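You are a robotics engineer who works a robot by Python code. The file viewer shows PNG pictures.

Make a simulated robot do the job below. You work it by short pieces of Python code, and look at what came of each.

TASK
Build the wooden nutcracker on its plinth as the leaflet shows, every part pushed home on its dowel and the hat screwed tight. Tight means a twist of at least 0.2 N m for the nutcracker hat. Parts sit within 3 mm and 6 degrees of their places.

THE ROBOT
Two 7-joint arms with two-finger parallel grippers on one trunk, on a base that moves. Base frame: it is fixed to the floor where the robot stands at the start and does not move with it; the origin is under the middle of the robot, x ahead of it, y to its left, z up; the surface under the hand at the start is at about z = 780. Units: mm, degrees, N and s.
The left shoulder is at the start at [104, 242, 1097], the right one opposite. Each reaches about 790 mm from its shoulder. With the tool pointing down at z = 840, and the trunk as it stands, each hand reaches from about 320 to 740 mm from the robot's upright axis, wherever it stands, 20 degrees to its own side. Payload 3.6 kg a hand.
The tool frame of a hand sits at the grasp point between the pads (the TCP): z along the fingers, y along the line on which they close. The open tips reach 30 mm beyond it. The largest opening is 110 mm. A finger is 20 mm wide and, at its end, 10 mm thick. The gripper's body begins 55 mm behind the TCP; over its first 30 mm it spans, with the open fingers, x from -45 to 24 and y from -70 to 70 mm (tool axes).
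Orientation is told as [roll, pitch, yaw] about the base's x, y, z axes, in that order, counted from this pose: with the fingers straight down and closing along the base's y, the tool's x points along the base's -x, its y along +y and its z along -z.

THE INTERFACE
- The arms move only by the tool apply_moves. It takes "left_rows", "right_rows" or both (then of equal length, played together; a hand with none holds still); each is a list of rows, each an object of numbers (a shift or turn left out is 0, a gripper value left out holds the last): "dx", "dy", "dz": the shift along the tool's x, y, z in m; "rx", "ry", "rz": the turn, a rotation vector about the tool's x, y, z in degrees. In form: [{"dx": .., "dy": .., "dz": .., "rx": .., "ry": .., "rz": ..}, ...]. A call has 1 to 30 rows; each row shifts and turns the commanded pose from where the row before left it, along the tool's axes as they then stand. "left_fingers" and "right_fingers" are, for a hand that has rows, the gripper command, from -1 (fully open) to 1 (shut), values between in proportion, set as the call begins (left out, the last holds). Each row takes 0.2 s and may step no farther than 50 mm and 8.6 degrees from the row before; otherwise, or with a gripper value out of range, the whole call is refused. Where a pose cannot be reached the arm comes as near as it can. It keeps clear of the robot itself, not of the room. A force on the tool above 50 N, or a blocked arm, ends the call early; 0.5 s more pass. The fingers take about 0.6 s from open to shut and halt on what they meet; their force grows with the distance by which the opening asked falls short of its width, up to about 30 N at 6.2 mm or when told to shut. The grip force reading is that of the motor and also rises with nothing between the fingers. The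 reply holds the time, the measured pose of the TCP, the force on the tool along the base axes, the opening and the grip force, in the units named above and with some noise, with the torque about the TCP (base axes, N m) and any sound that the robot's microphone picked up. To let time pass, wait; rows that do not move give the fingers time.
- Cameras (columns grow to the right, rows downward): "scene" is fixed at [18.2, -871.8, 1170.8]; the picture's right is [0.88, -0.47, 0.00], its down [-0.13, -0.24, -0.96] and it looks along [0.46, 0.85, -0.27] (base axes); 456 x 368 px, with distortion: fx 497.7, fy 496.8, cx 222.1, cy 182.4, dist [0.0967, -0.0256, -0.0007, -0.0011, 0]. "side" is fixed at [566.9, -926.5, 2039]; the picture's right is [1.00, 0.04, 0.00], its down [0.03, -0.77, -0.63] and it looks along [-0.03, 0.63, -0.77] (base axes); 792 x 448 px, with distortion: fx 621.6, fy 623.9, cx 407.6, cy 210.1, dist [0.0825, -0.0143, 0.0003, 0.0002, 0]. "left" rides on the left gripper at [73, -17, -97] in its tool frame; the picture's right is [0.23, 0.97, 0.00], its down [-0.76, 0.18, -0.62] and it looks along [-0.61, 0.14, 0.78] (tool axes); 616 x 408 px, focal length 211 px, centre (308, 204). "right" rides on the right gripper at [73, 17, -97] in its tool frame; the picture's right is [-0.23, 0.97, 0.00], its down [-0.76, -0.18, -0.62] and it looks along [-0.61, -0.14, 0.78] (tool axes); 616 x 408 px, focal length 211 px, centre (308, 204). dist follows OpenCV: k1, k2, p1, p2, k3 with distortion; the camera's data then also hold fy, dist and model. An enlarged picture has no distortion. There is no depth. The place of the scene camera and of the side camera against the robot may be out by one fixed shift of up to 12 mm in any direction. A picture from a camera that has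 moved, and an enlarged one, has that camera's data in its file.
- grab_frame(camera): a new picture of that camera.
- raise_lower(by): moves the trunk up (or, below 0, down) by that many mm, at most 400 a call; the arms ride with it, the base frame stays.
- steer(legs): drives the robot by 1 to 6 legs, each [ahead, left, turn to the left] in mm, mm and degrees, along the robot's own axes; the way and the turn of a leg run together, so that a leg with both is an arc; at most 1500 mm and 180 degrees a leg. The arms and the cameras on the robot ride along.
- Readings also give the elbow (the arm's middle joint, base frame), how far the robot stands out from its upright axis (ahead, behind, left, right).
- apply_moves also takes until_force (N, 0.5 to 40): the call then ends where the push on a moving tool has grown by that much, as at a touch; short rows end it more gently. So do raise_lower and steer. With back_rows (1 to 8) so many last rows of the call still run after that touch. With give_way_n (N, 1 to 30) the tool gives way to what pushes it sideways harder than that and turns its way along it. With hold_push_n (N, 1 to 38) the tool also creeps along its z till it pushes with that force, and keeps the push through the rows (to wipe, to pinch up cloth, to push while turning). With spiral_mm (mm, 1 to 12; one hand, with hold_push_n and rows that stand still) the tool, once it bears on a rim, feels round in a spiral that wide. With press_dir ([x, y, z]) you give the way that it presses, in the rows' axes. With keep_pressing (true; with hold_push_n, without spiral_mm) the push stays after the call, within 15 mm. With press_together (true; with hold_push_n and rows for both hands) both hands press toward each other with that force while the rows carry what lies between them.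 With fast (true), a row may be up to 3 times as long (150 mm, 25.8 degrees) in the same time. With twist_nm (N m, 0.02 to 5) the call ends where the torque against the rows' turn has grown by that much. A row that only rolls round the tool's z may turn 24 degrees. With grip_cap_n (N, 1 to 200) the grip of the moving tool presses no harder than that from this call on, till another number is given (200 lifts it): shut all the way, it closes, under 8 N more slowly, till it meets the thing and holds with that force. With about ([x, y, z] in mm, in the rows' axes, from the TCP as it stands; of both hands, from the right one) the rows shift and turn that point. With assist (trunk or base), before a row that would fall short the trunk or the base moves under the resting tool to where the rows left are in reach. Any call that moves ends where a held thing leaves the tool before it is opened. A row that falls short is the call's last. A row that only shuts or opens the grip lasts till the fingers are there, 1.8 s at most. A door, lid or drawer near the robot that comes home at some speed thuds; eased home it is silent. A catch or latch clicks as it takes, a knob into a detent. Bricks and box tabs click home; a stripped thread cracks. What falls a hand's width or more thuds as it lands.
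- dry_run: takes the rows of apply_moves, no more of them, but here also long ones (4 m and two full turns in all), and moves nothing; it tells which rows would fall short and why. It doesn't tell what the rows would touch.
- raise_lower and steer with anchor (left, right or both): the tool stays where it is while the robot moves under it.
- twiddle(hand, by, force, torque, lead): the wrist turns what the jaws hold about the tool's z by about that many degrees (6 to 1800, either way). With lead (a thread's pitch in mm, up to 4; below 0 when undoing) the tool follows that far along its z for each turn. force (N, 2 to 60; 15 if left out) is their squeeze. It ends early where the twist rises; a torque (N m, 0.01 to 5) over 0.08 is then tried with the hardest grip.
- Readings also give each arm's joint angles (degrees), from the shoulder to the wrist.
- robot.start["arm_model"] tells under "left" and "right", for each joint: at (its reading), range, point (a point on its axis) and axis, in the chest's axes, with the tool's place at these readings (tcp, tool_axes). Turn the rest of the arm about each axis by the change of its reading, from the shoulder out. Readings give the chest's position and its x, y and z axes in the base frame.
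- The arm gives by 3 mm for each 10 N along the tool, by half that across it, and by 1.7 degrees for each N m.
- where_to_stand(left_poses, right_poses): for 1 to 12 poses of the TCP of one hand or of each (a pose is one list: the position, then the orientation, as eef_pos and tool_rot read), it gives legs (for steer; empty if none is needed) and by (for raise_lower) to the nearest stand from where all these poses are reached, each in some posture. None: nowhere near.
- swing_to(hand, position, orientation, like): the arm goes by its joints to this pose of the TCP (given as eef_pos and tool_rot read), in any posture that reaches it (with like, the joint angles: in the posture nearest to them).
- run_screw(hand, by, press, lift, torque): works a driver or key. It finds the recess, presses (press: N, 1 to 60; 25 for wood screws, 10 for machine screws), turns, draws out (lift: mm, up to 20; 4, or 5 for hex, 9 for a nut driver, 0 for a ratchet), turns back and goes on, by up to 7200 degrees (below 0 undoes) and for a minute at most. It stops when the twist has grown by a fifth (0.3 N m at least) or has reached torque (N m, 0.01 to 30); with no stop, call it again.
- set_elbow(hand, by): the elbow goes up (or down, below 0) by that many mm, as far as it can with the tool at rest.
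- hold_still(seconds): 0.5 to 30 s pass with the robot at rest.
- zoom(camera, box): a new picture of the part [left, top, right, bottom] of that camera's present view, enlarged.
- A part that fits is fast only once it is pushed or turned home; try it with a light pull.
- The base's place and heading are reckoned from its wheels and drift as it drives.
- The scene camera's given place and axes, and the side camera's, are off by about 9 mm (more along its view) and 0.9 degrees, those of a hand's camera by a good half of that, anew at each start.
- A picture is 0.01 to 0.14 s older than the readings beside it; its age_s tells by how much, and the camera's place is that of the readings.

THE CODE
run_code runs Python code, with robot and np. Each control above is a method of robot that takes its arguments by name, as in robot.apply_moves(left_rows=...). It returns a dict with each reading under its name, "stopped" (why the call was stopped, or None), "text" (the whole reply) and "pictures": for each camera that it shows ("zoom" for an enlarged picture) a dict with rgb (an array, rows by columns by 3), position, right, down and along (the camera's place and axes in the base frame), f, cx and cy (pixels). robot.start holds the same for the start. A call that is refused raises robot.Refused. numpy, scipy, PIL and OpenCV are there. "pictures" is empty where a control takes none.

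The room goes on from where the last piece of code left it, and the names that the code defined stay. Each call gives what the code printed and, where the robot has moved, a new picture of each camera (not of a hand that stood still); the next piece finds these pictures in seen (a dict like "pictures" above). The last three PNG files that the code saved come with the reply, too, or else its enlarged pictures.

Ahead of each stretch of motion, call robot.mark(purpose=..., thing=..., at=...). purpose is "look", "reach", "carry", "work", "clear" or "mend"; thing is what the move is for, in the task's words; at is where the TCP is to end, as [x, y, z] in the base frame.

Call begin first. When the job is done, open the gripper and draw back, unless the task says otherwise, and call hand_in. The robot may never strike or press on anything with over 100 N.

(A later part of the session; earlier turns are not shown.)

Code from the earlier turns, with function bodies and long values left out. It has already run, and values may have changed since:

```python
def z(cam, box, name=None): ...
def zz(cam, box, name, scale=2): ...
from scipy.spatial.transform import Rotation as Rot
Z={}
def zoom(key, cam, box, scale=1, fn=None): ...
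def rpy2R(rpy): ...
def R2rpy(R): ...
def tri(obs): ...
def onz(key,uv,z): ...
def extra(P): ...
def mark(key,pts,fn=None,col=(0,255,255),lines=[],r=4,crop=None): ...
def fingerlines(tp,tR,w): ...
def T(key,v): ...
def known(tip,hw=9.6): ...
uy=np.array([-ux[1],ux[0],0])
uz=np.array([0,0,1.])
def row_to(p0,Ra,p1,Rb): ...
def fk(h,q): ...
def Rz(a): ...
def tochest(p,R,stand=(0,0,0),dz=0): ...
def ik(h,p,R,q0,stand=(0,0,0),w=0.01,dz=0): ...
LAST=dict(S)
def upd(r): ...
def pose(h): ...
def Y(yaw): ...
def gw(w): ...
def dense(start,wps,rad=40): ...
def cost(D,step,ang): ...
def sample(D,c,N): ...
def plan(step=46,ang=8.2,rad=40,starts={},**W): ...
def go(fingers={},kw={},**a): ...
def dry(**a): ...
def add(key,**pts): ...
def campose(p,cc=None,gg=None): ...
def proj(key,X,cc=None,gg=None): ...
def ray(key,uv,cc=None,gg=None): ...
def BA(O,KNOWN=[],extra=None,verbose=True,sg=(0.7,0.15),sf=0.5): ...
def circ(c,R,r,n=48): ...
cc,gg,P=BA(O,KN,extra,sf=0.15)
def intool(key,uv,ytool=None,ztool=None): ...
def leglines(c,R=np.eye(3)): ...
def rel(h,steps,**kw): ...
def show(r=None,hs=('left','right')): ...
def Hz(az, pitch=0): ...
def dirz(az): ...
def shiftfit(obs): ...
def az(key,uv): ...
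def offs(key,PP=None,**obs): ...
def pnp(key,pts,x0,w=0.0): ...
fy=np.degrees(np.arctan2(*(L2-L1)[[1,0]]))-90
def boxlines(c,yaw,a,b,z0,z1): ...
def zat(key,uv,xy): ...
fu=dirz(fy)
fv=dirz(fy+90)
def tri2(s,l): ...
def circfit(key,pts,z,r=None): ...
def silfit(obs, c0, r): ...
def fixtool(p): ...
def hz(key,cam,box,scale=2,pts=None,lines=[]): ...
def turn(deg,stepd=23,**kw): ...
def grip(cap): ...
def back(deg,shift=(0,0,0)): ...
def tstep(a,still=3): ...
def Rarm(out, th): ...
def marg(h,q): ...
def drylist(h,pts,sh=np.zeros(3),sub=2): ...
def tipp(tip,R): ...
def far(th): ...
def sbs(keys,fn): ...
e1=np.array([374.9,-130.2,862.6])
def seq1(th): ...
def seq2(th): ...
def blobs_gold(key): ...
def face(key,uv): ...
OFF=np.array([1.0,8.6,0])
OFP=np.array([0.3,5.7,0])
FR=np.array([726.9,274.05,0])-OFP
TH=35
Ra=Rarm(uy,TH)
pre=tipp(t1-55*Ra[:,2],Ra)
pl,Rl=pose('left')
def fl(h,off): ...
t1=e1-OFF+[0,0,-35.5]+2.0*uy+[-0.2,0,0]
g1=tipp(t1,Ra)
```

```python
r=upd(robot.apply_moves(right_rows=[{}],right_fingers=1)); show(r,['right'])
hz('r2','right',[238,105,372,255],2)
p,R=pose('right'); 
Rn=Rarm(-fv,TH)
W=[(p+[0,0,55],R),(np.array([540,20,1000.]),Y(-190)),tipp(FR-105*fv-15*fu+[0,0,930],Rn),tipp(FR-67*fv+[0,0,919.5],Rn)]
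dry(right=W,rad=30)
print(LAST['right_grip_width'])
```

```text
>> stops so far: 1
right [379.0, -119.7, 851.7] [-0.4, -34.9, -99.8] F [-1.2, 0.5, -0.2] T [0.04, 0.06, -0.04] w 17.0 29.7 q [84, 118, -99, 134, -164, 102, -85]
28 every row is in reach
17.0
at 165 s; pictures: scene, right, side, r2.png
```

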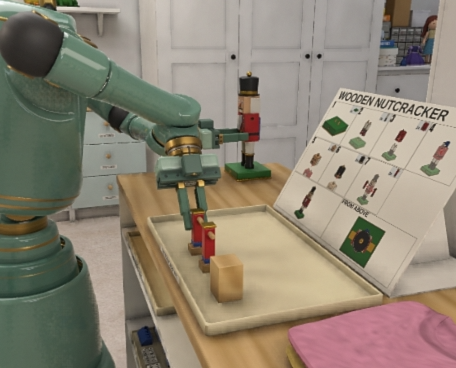

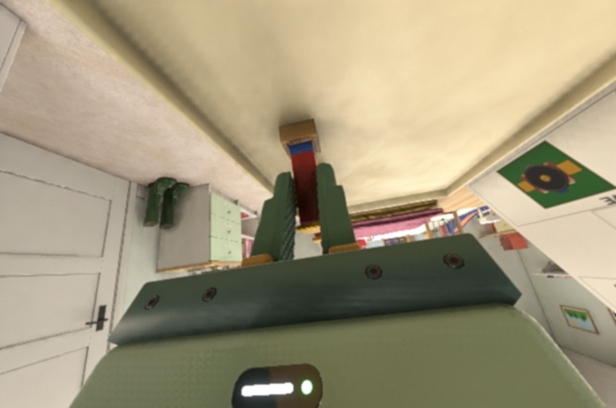

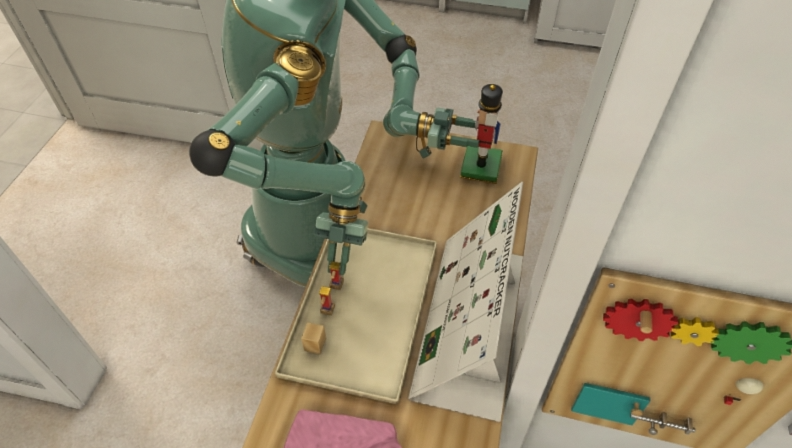

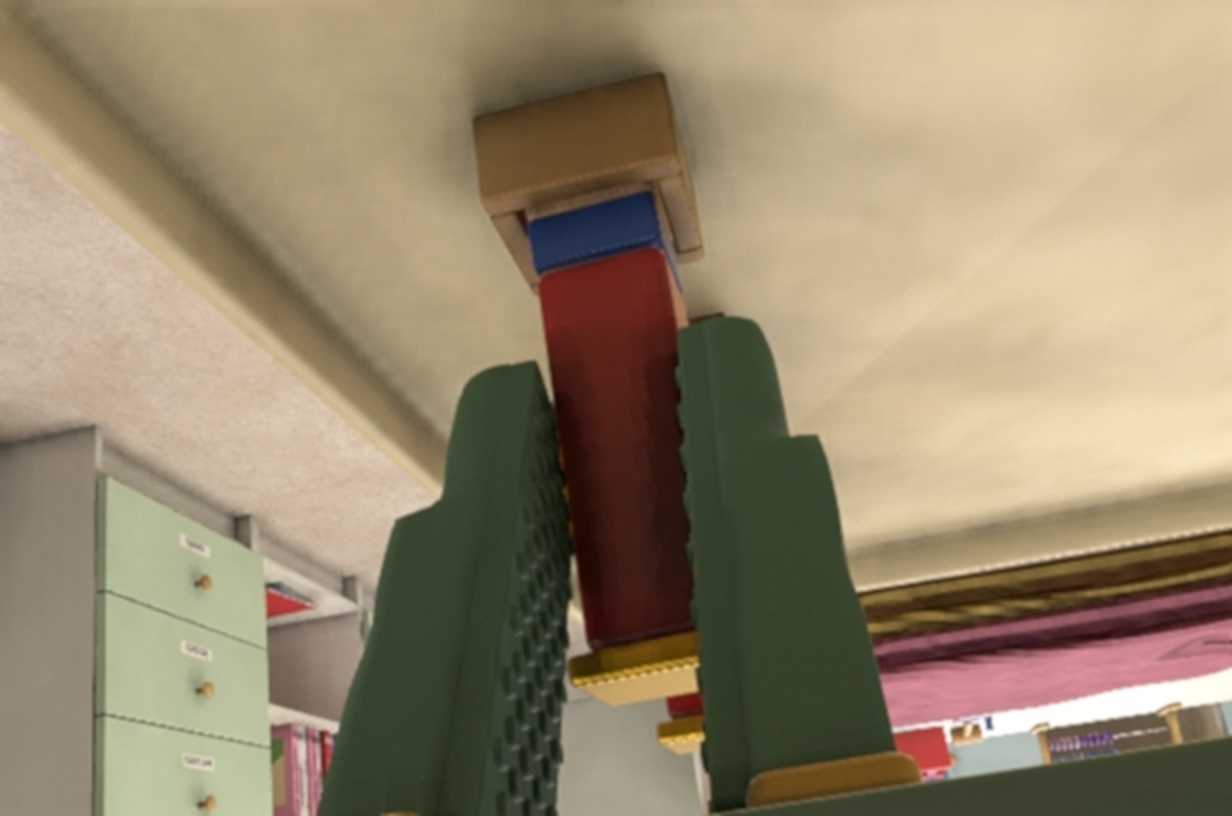

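```python
Fc=np.array([726.9,274.05,0]); 
def holering(c,r=4.5): return [c+r*(np.cos(a)*fu+np.sin(a)*uz) for a in np.linspace(0,2*np.pi,25)]
Hn=Fc-30*fv+[0,0,943]
bl=boxlines(Fc,fy,20,30,881,956)
hz('h_sc','scene',[225,95,275,155],2,pts=[Hn],lines=bl)
hz('h_sd','side',[455,100,525,160],2,pts=[Hn],lines=bl)
hz('d_sc','scene',[175,195,235,265],2,pts=[P['a1tip']]); G1=pose('right')
```

```text
at 165 s; pictures: h_sc.png, h_sd.png, d_sc.png
```

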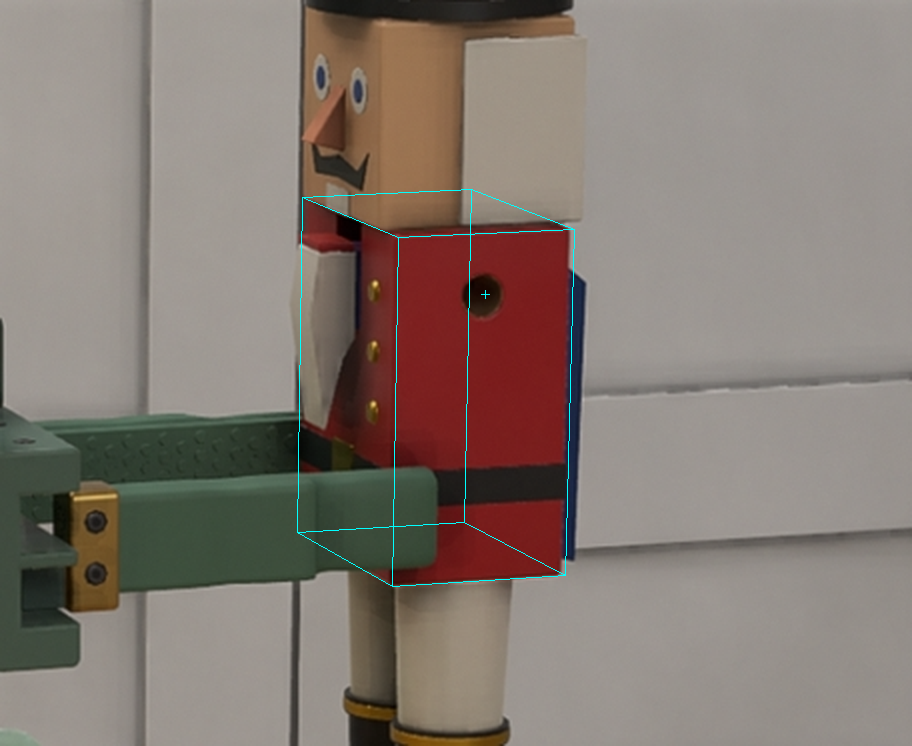

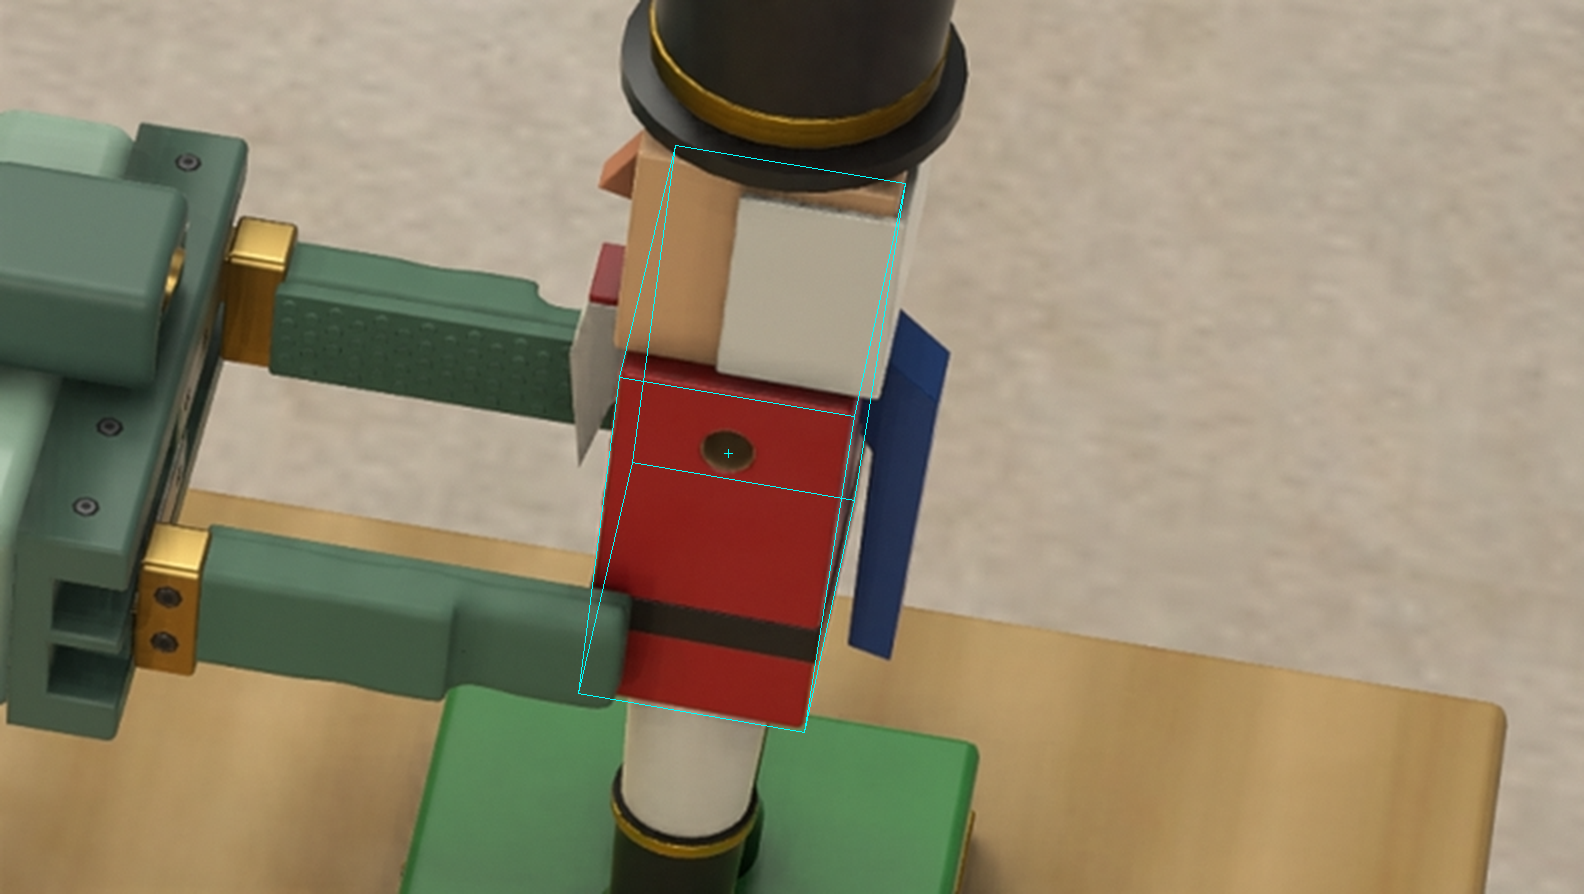

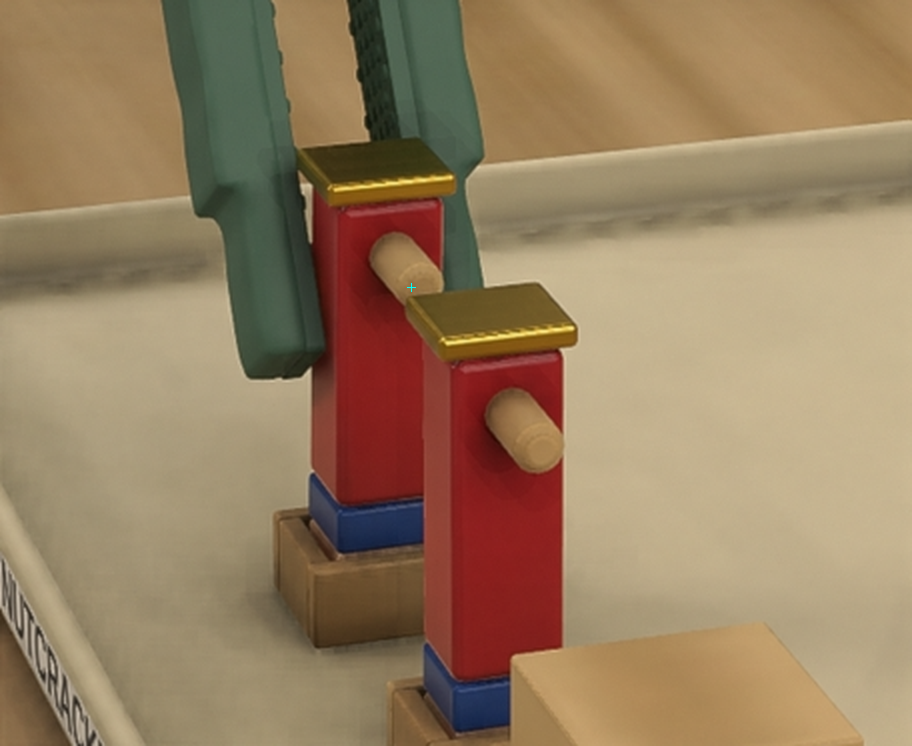

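```python
p,R=pose('right')
W=[(p+[0,0,55],R),(np.array([540,20,1000.]),Y(-190)),tipp(FR-108*fv-12*fu+[0,0,928],Rn),tipp(FR-66*fv+[0,0,919.5],Rn)]
robot.mark(purpose='carry',thing='first arm',at=[float(x) for x in tipp(FR-40*fv+[0,0,919.5],Rn)[0]])
r=go(right=W,rad=30)
def armmodel(p,R,th=35,dep=35.5,outw=2.0):
    # world lines of the held arm from the tool pose
    Rl=Rarm(np.array([0,1.,0]),th); out=R@Rl.T@np.array([0,1.,0]); up=R@Rl.T@uz; sd=np.cross(out,up)
    top=p+30*R[:,2]+dep*up-outw*out
    ep=[top+a*10.5*sd+b*9.5*out for a,b in((-1,-1),(1,-1),(1,1),(-1,1),(-1,-1))]
    L=[ep]+[[top+a*8.5*sd+b*8*out-4*up,top+a*8.5*sd+b*8*out-78*up] for a in(-1,1) for b in(-1,1)]+[[top-12*up-8*out,top-12*up-26*out]]
    return top,out,up,L
p,R=pose('right'); top,out,up,L=armmodel(p+OFP,R); print('tip rel hole (u,v,z)',np.array([fu,fv,uz])@(top-12*up-26*out-Hn))
hz('i_sc','scene',[228,95,283,160],2,pts=[Hn],lines=L)
hz('i_sd','side',[455,105,525,175],2,pts=[Hn],lines=L)
hz('i_r','right',[208,115,408,275],2)
```

```text
>> stops so far: 1
right [709.7, 187.0, 944.5] [-0.1, -34.8, 79.5] F [0.2, 0.3, -0.5] T [0.01, 0.04, 0.0] w 17.0 30.1 q [74, 57, -49, 94, -109, 100, 101]
tip rel hole (u,v,z) [-1.67 -7.87  0.27]
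at 171 s; pictures: scene, right, side, i_sc.png, i_sd.png, i_r.png
```

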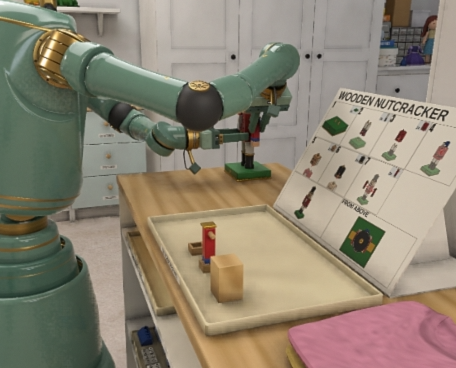

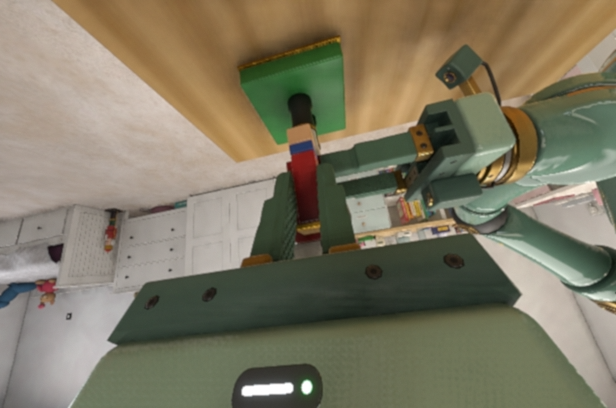

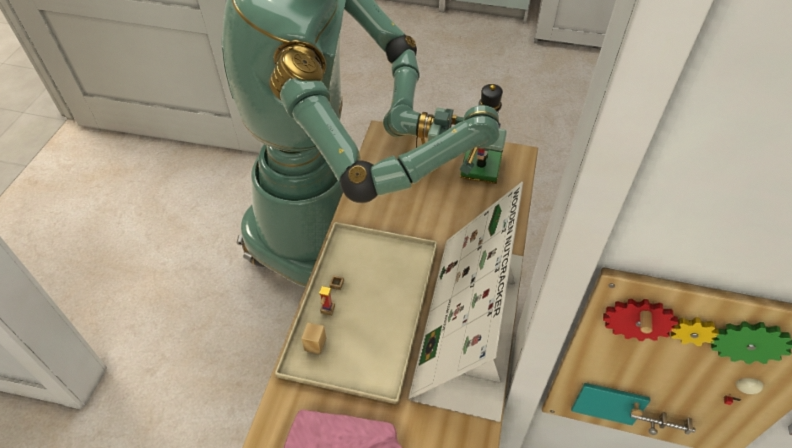

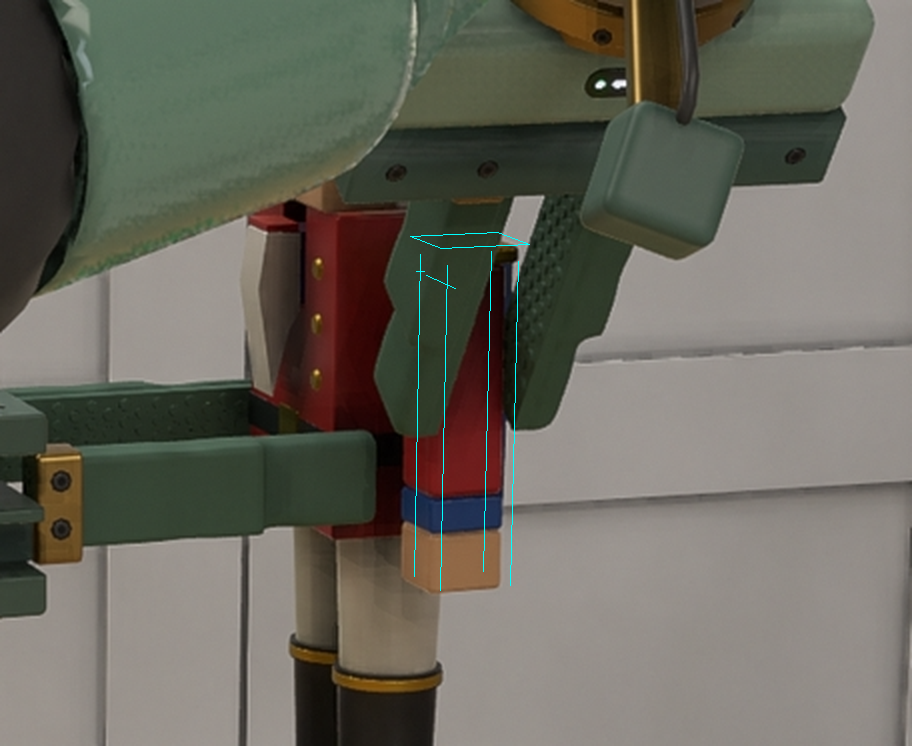

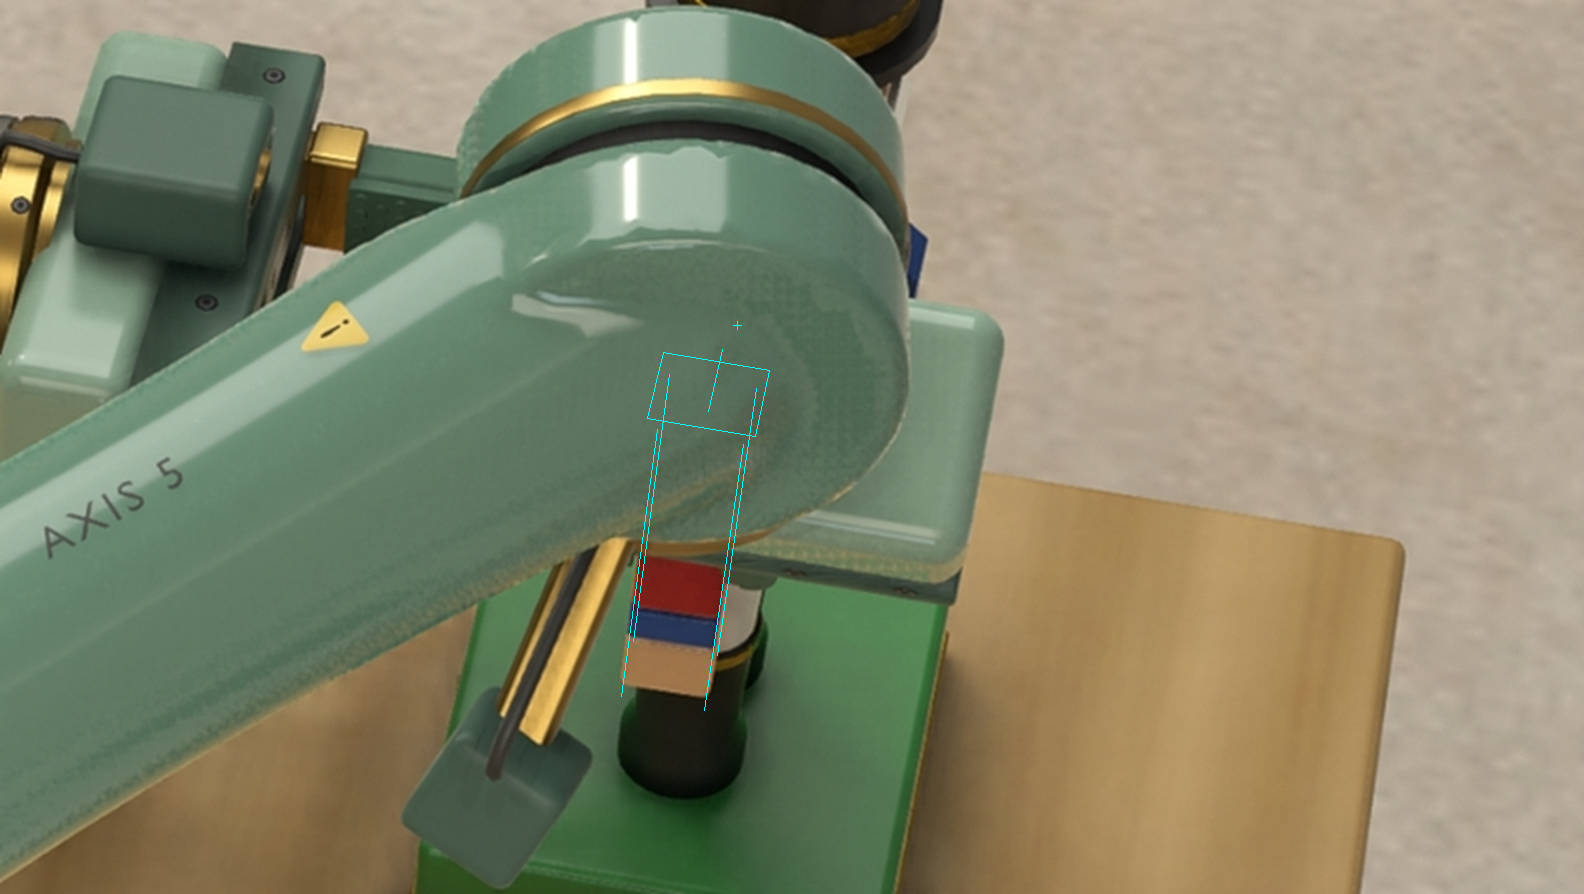

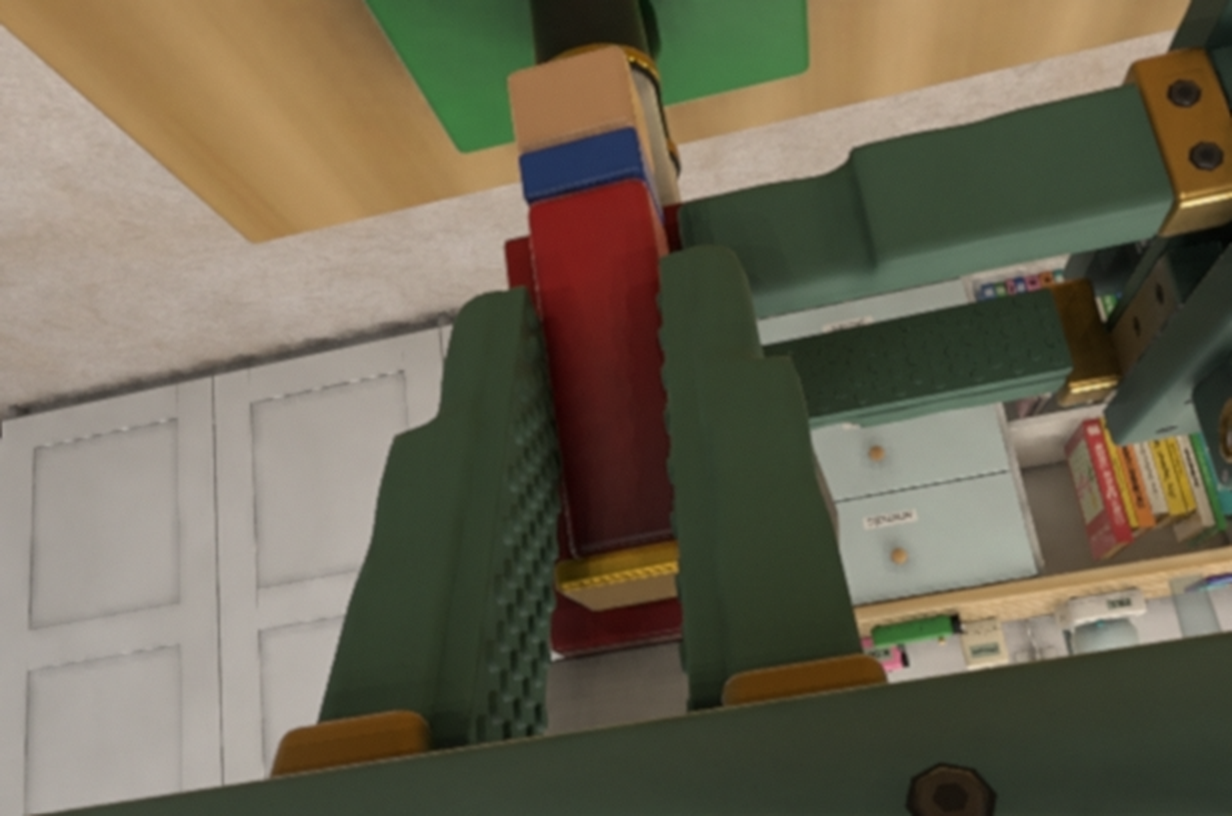

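```python
hz('i_l','left',[190,130,350,290],2)
Z['i_r']['scale']=2
plin=[P['rim_mm'],P['rim_mp'],P['rim_pm']]
print(plin,P['D1'],P['D2'],P['star'])
hz('i_r2','right',[200,25,400,175],2,lines=[[v-OFP for v in l] for l in boxlines(Fc,fy,20,30,881,956)]+[[v-OFP for v in l] for l in L],pts=[q-OFP for q in plin])
hz('i_r3','right',[260,115,360,255],2,lines=[[v-OFP for v in l] for l in boxlines(Fc,fy,20,30,881,956)]+[[v-OFP for v in l] for l in L]);
```

```text
[array([668.9 , 227.82, 784.18]), array([688.23, 336.55, 784.17]), array([767.83, 210.73, 783.88])] [724.69 258.43 818.18] [729.98 288.01 818.09] [678.57 282.01 794.99]
at 171 s; pictures: i_l.png, i_r2.png, i_r3.png
```

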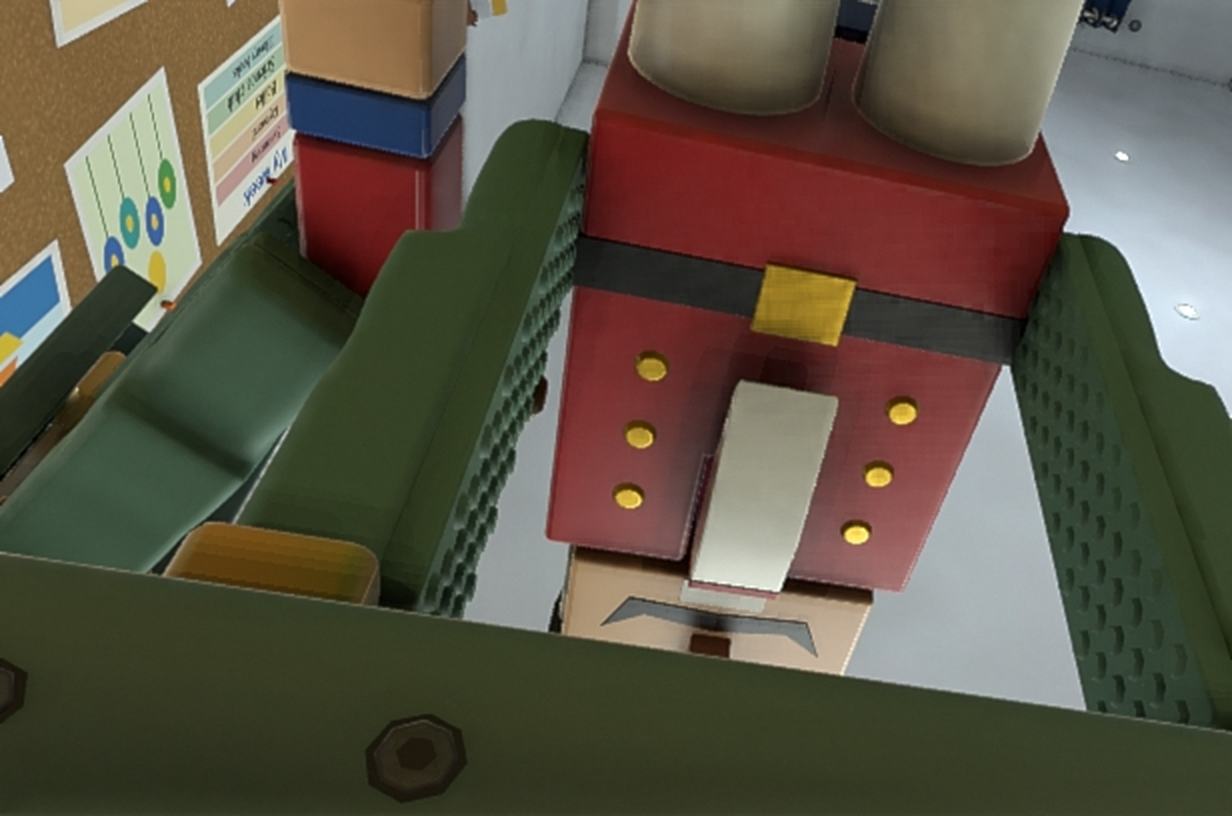

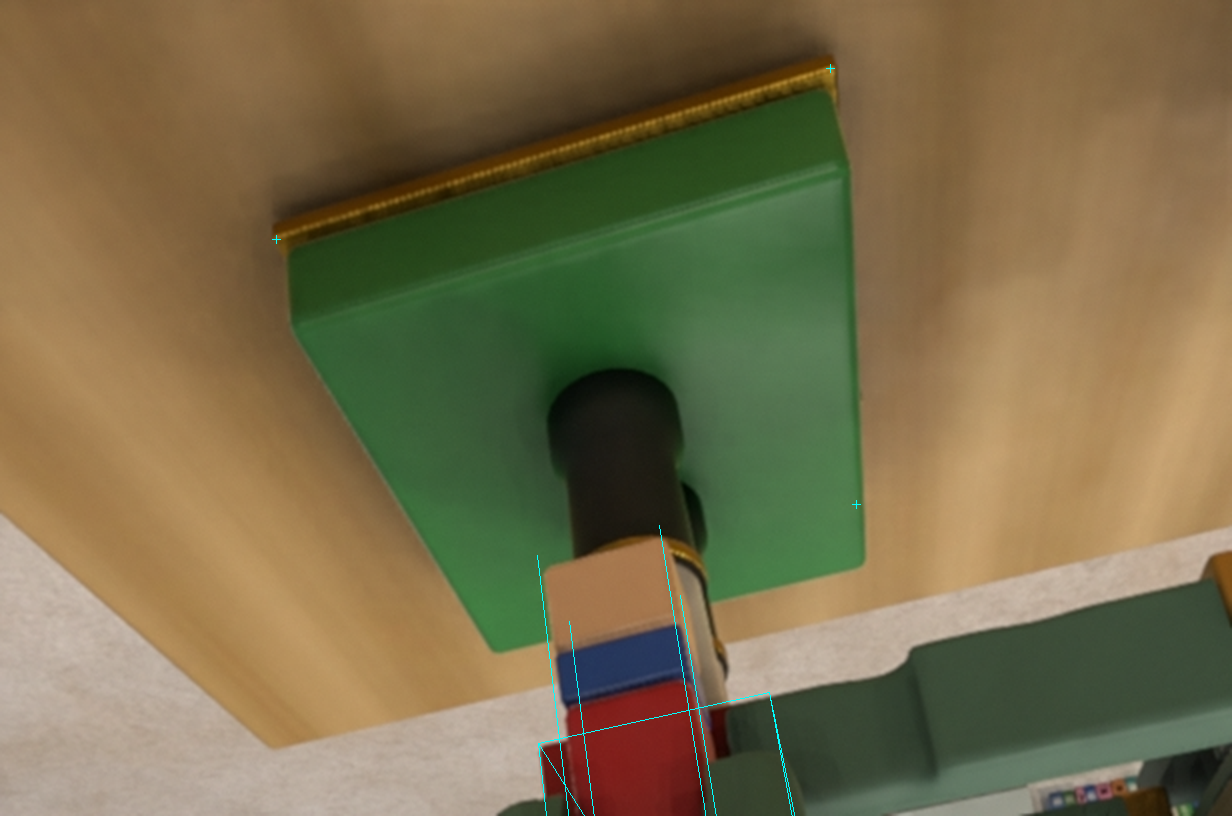

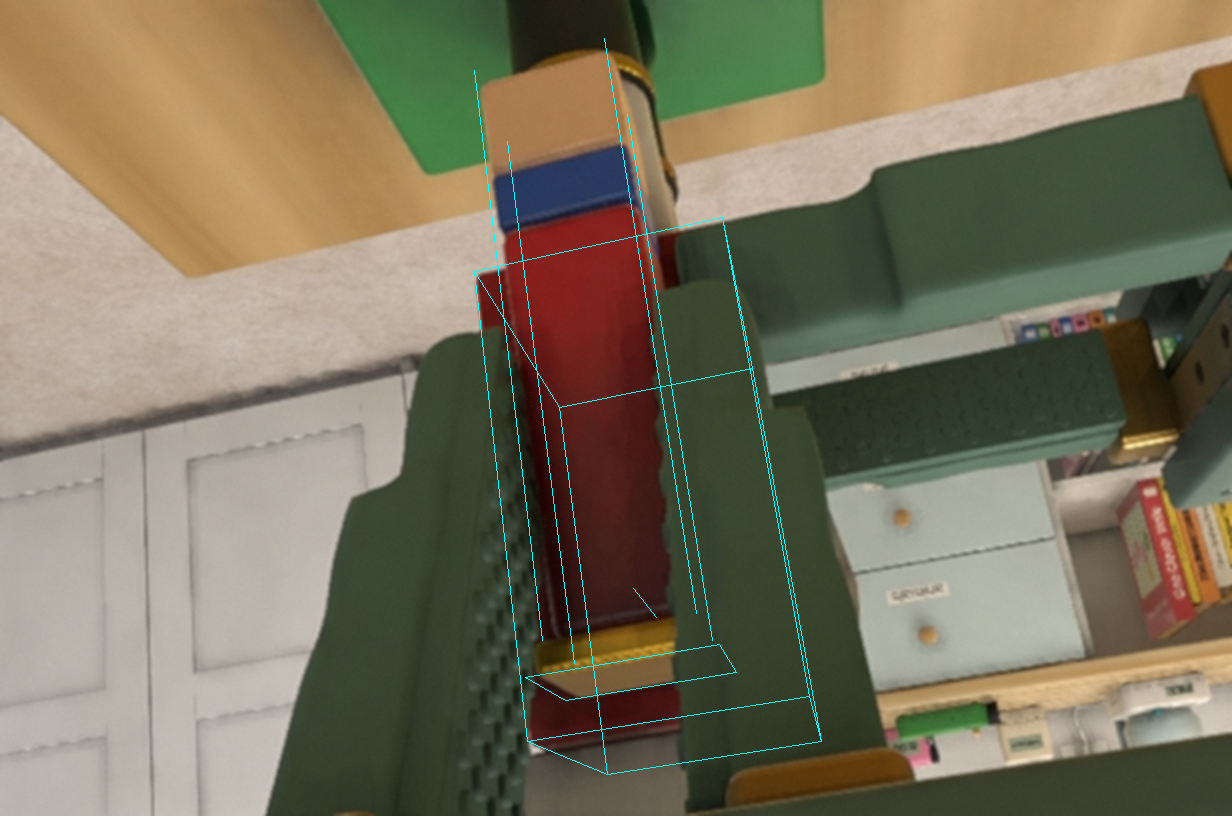

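```python
# body model in left tool axes: x down, y left(+v), z toward back(+u); origin at body centre
def bm(u,v,z): return [918.5-z,v,u]
x=pnp('i_l',[(bm(-20,-30,881),(593,113)),(bm(-20,30,881),(1071,212)),(bm(-20,-30,956),(545,541)),(bm(-20,30,956),(906,592))],[-20,0,43,0,0,0],w=1.0)
def bw(key,x,u,v,z):
    p=Z[key]; X=Rot.from_rotvec(np.radians(x[3:])).as_matrix()@np.array(bm(u,v,z),float)+x[:3]; return p['tR']@X+p['tp']
for u,v,z in[(0,-30,943),(0,-35,943),(0,-38,943),(-2.5,-35,943),(-2.5,-35,942),(-2.5,-38,943),(-11,-53,877),(-11,-69,877),(-11,-53,889),(-11,-69,889),(-11,-53,896),(-11,-69,896)]:
    print((u,v,z),proj('i_l',bw('i_l',x,u,v,z),gg={}))
hz('i_l2','left',[225,175,275,235],2,pts=[bw('i_l',x,-2.5,v,943) for v in(-30,-33,-36,-39)])
hz('i_l3','left',[160,70,300,210],2,lines=[[bw('i_l',x,u,v,877),bw('i_l',x,u,v,951)] for u,v in((-11,-53),(-11,-69),(6,-53))]+[[bw('i_l',x,u,v,877) for u,v in((-11,-69),(-11,-53),(6,-53),(6,-69),(-11,-69))]]);
```

```text
in tool [-23.14   0.01  45.85   0.9   -0.08  -0.06] rms 0.49848665133726766
(0, -30, 943) [572.76 399.38]
(0, -35, 943) [542.52 394.4 ]
(0, -38, 943) [524.26 391.39]
(-2.5, -35, 943) [539.73 404.08]
(-2.5, -35, 942) [540.17 399.53]
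(-2.5, -38, 943) [521.26 401.05]
(-11, -53, 877) [413.16  10.32]
(-11, -69, 877) [272.03 -19.78]
(-11, -53, 889) [413.12 102.9 ]
(-11, -69, 889) [279.73  76.1 ]
(-11, -53, 896) [413.09 152.44]
(-11, -69, 896) [283.84 127.32]
at 171 s; pictures: i_l2.png, i_l3.png
```

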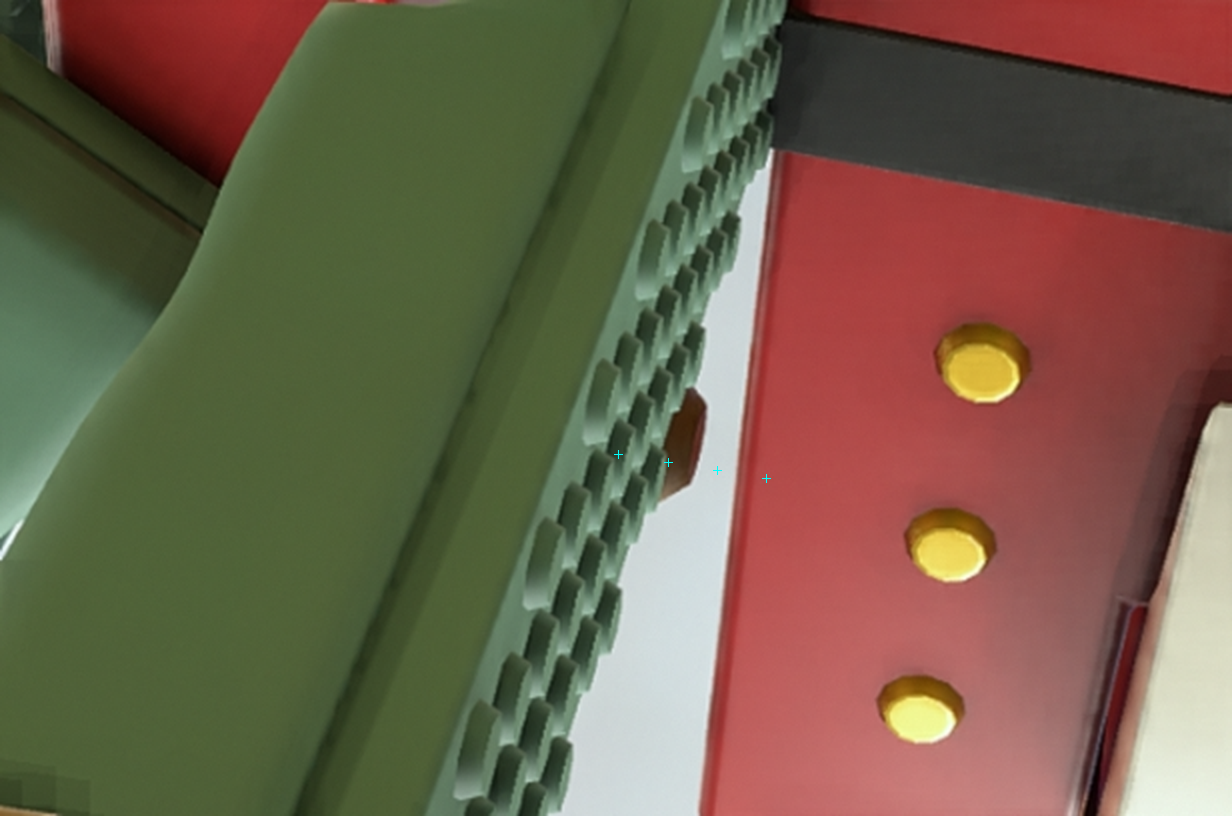

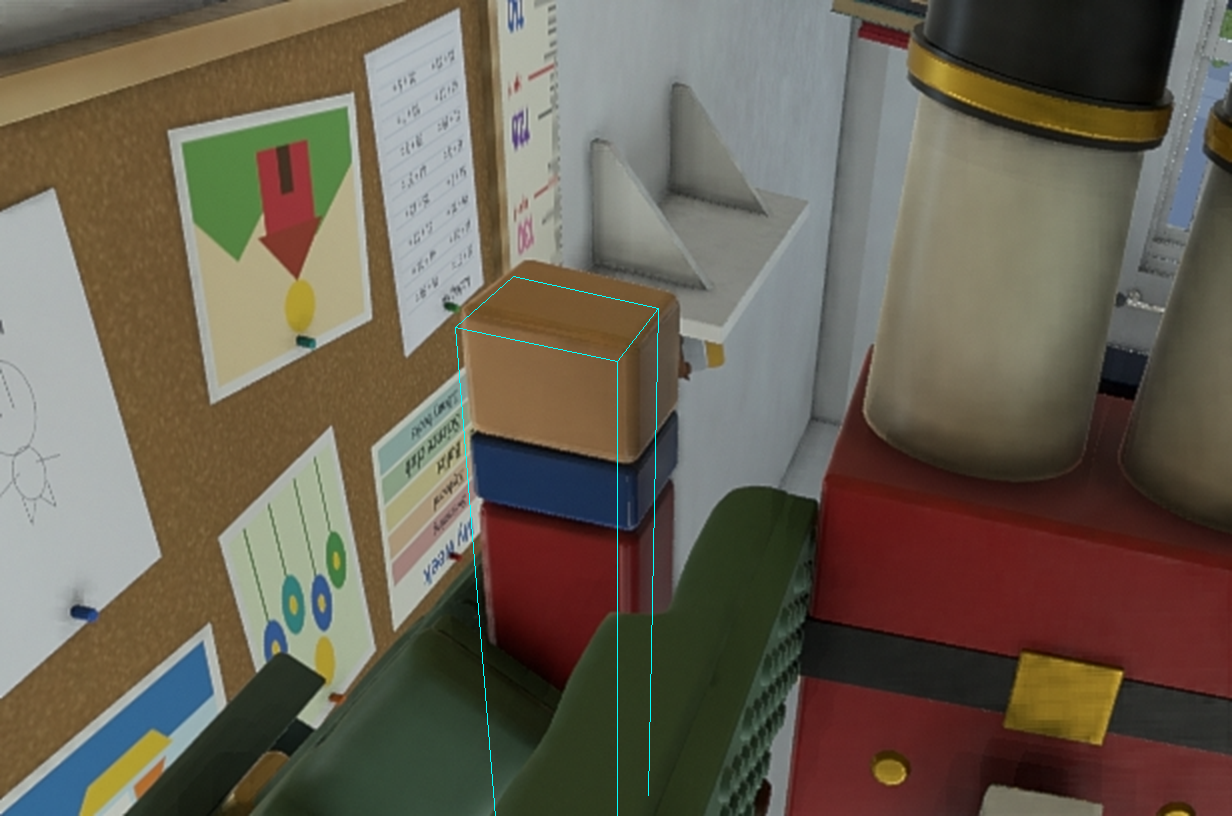

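```python
robot.mark(purpose='work',thing='first arm: push its dowel into the body',at=[float(x) for x in tipp(FR-40*fv+[0,0,920.5],Rn)[0]])
p0,R0_=pose('right')
r=rel('right',[2.4*fu+1.4*uz+1.0*fv,2*fv,4*fv,4*fv,4*fv,4*fv,4*fv],until_force=4)
print('moved (u,v,z)',np.array([fu,fv,uz])@(pose('right')[0]-p0)); show(None,['left'])
hz('j_l','left',[190,110,350,270],2)
hz('j_sc','scene',[228,95,283,160],2)
hz('j_r','right',[260,115,360,255],2);
```

```text
STOPPED: stopped in row 7 (right hand): the force on the tool changed by as much as was asked; the commanded pose now lies on the row's line, as far along as the tool got
  >> stops so far: 1
right [713.5, 202.5, 945.0] [-0.1, -34.9, 79.2] F [2.1, 0.9, -0.3] T [0.04, -0.03, -0.1] w 17.0 30.2 q [75, 55, -49, 94, -111, 100, 103]
moved (u,v,z) [ 0.88 15.93  0.5 ]
left [685.3, 275.1, 897.5] [-174.8, -89.5, 163.9] F [-2.5, -0.9, 0.3] T [0.01, -0.01, -0.05] w 59.7 30.1 q [64, -14, -91, 78, -10, -97, 119]
at 173 s; pictures: scene, right, side, j_l.png, j_sc.png, j_r.png
```

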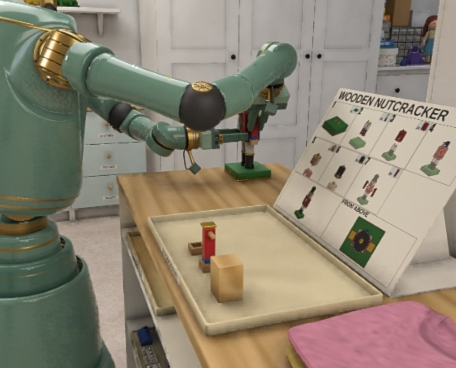

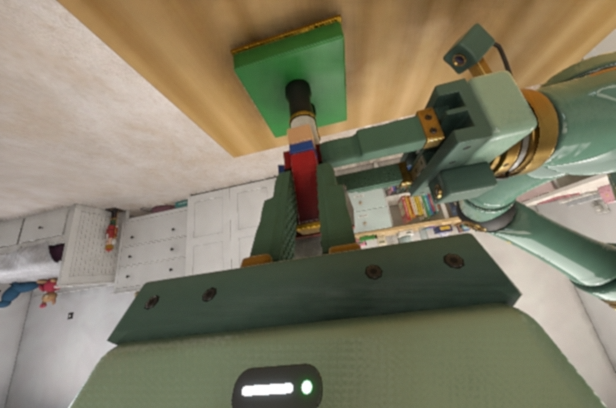

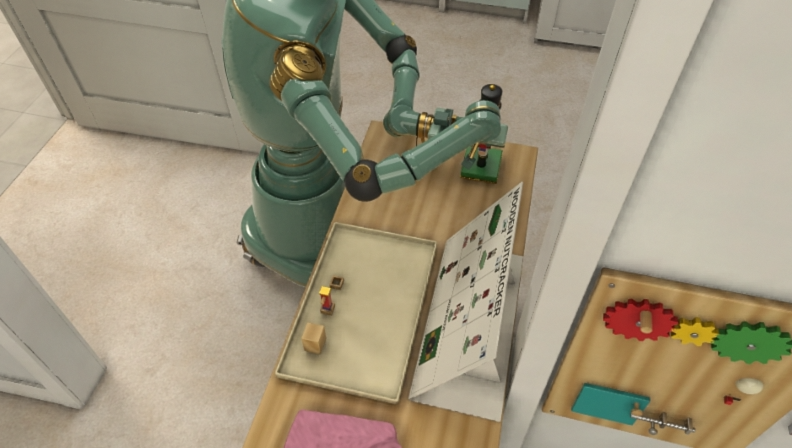

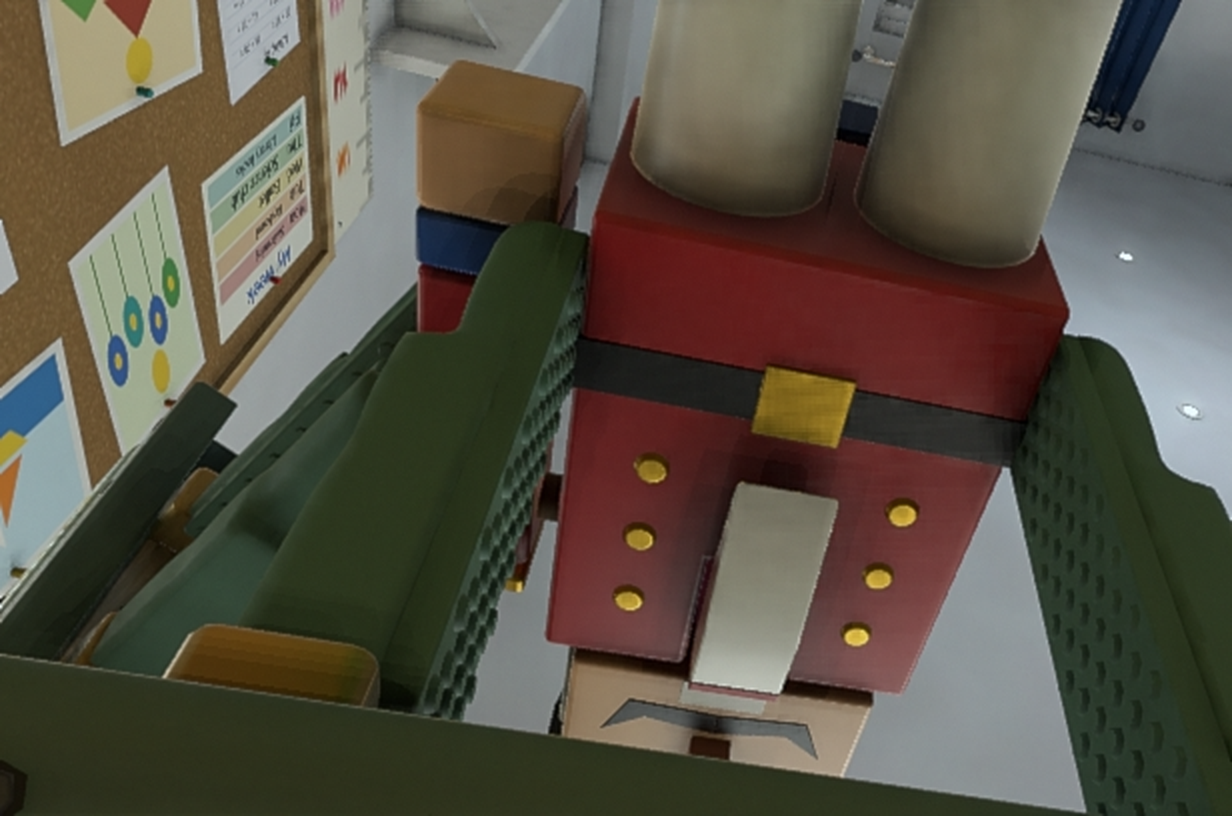

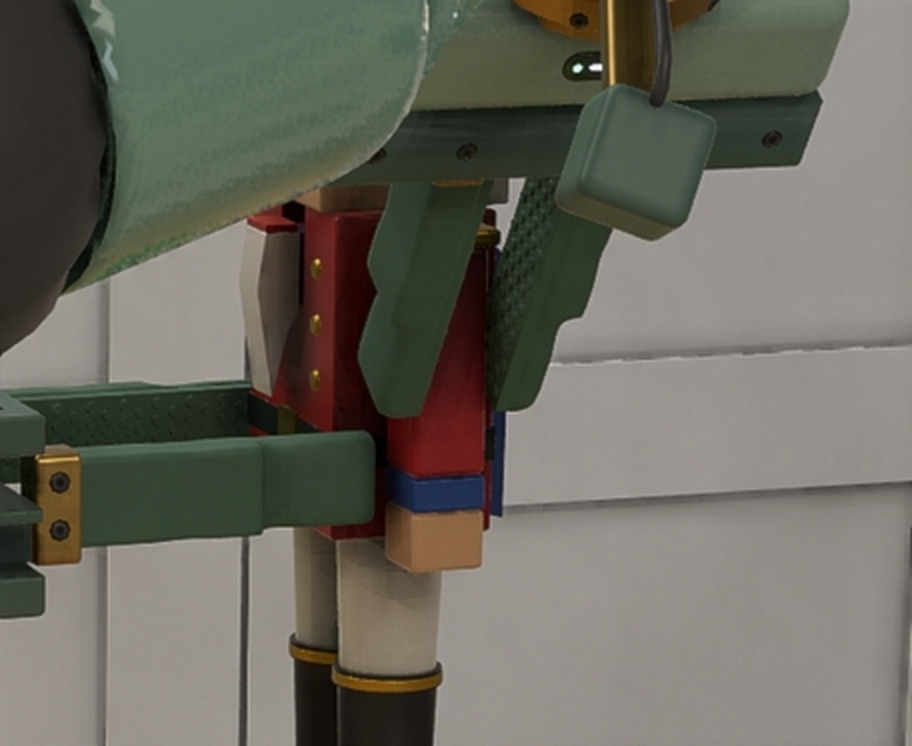

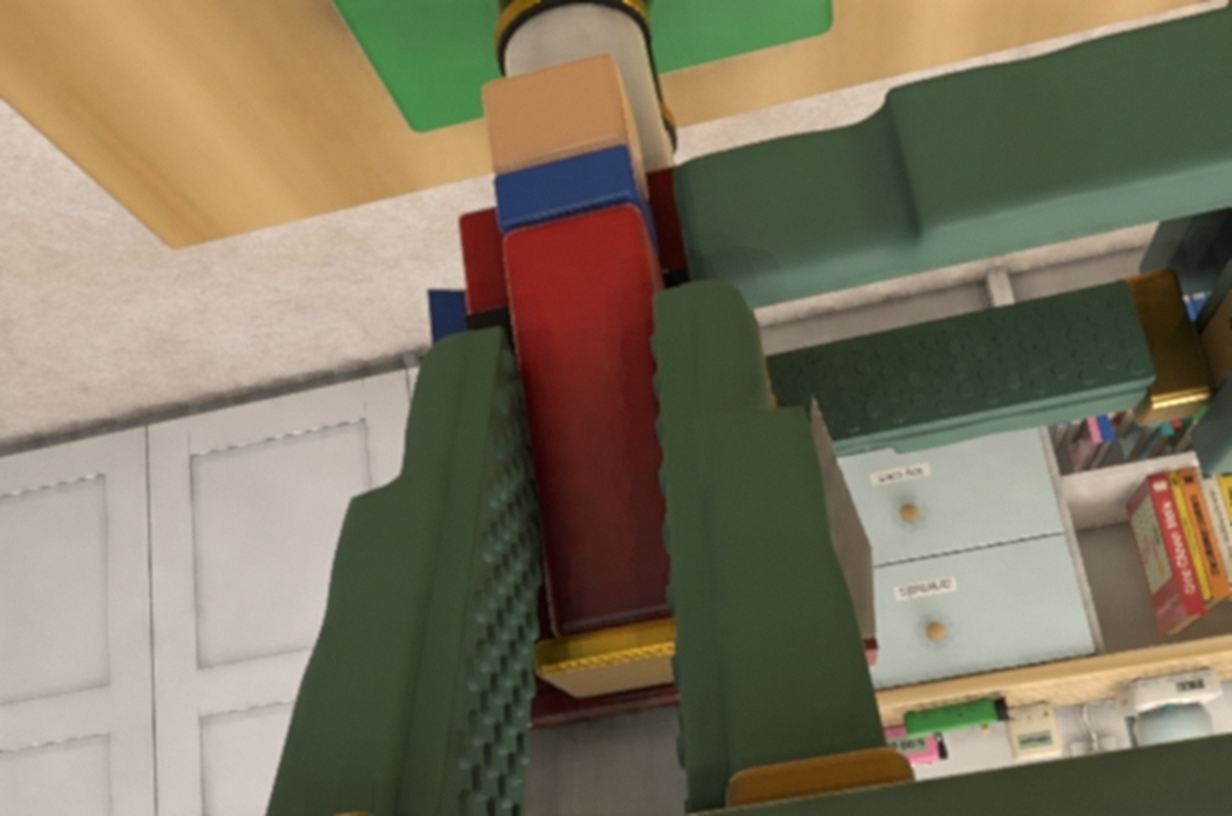

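```python
r=rel('right',[0.7*fu+1.5*fv]+[1.5*fv]*9,until_force=14)
print('moved (u,v,z)',np.array([fu,fv,uz])@(pose('right')[0]-p0)); show(None,['left'])
hz('j_l','left',[190,110,350,270],2)
hz('j_sc','scene',[218,95,293,190],2);
```

```text
STOPPED: stopped in row 10 (right hand): the force on the tool changed by as much as was asked; the commanded pose now lies on the row's line, as far along as the tool got
  >> stops so far: 1
right [715.8, 208.4, 946.7] [-0.4, -34.5, 79.4] F [-0.6, -2.3, 0.1] T [-0.18, 0.06, 0.0] w 16.6 30.2 q [76, 54, -50, 94, -112, 100, 104]
moved (u,v,z) [ 2.06 22.16  2.2 ]
left [684.9, 275.1, 898.4] [-120.0, -89.1, 109.8] F [-0.4, -2.4, 0.7] T [-0.01, 0.0, 0.03] w 59.7 30.2 q [63, -14, -90, 78, -10, -98, 120]
at 176 s; pictures: scene, right, left, side, j_l.png, j_sc.png
```

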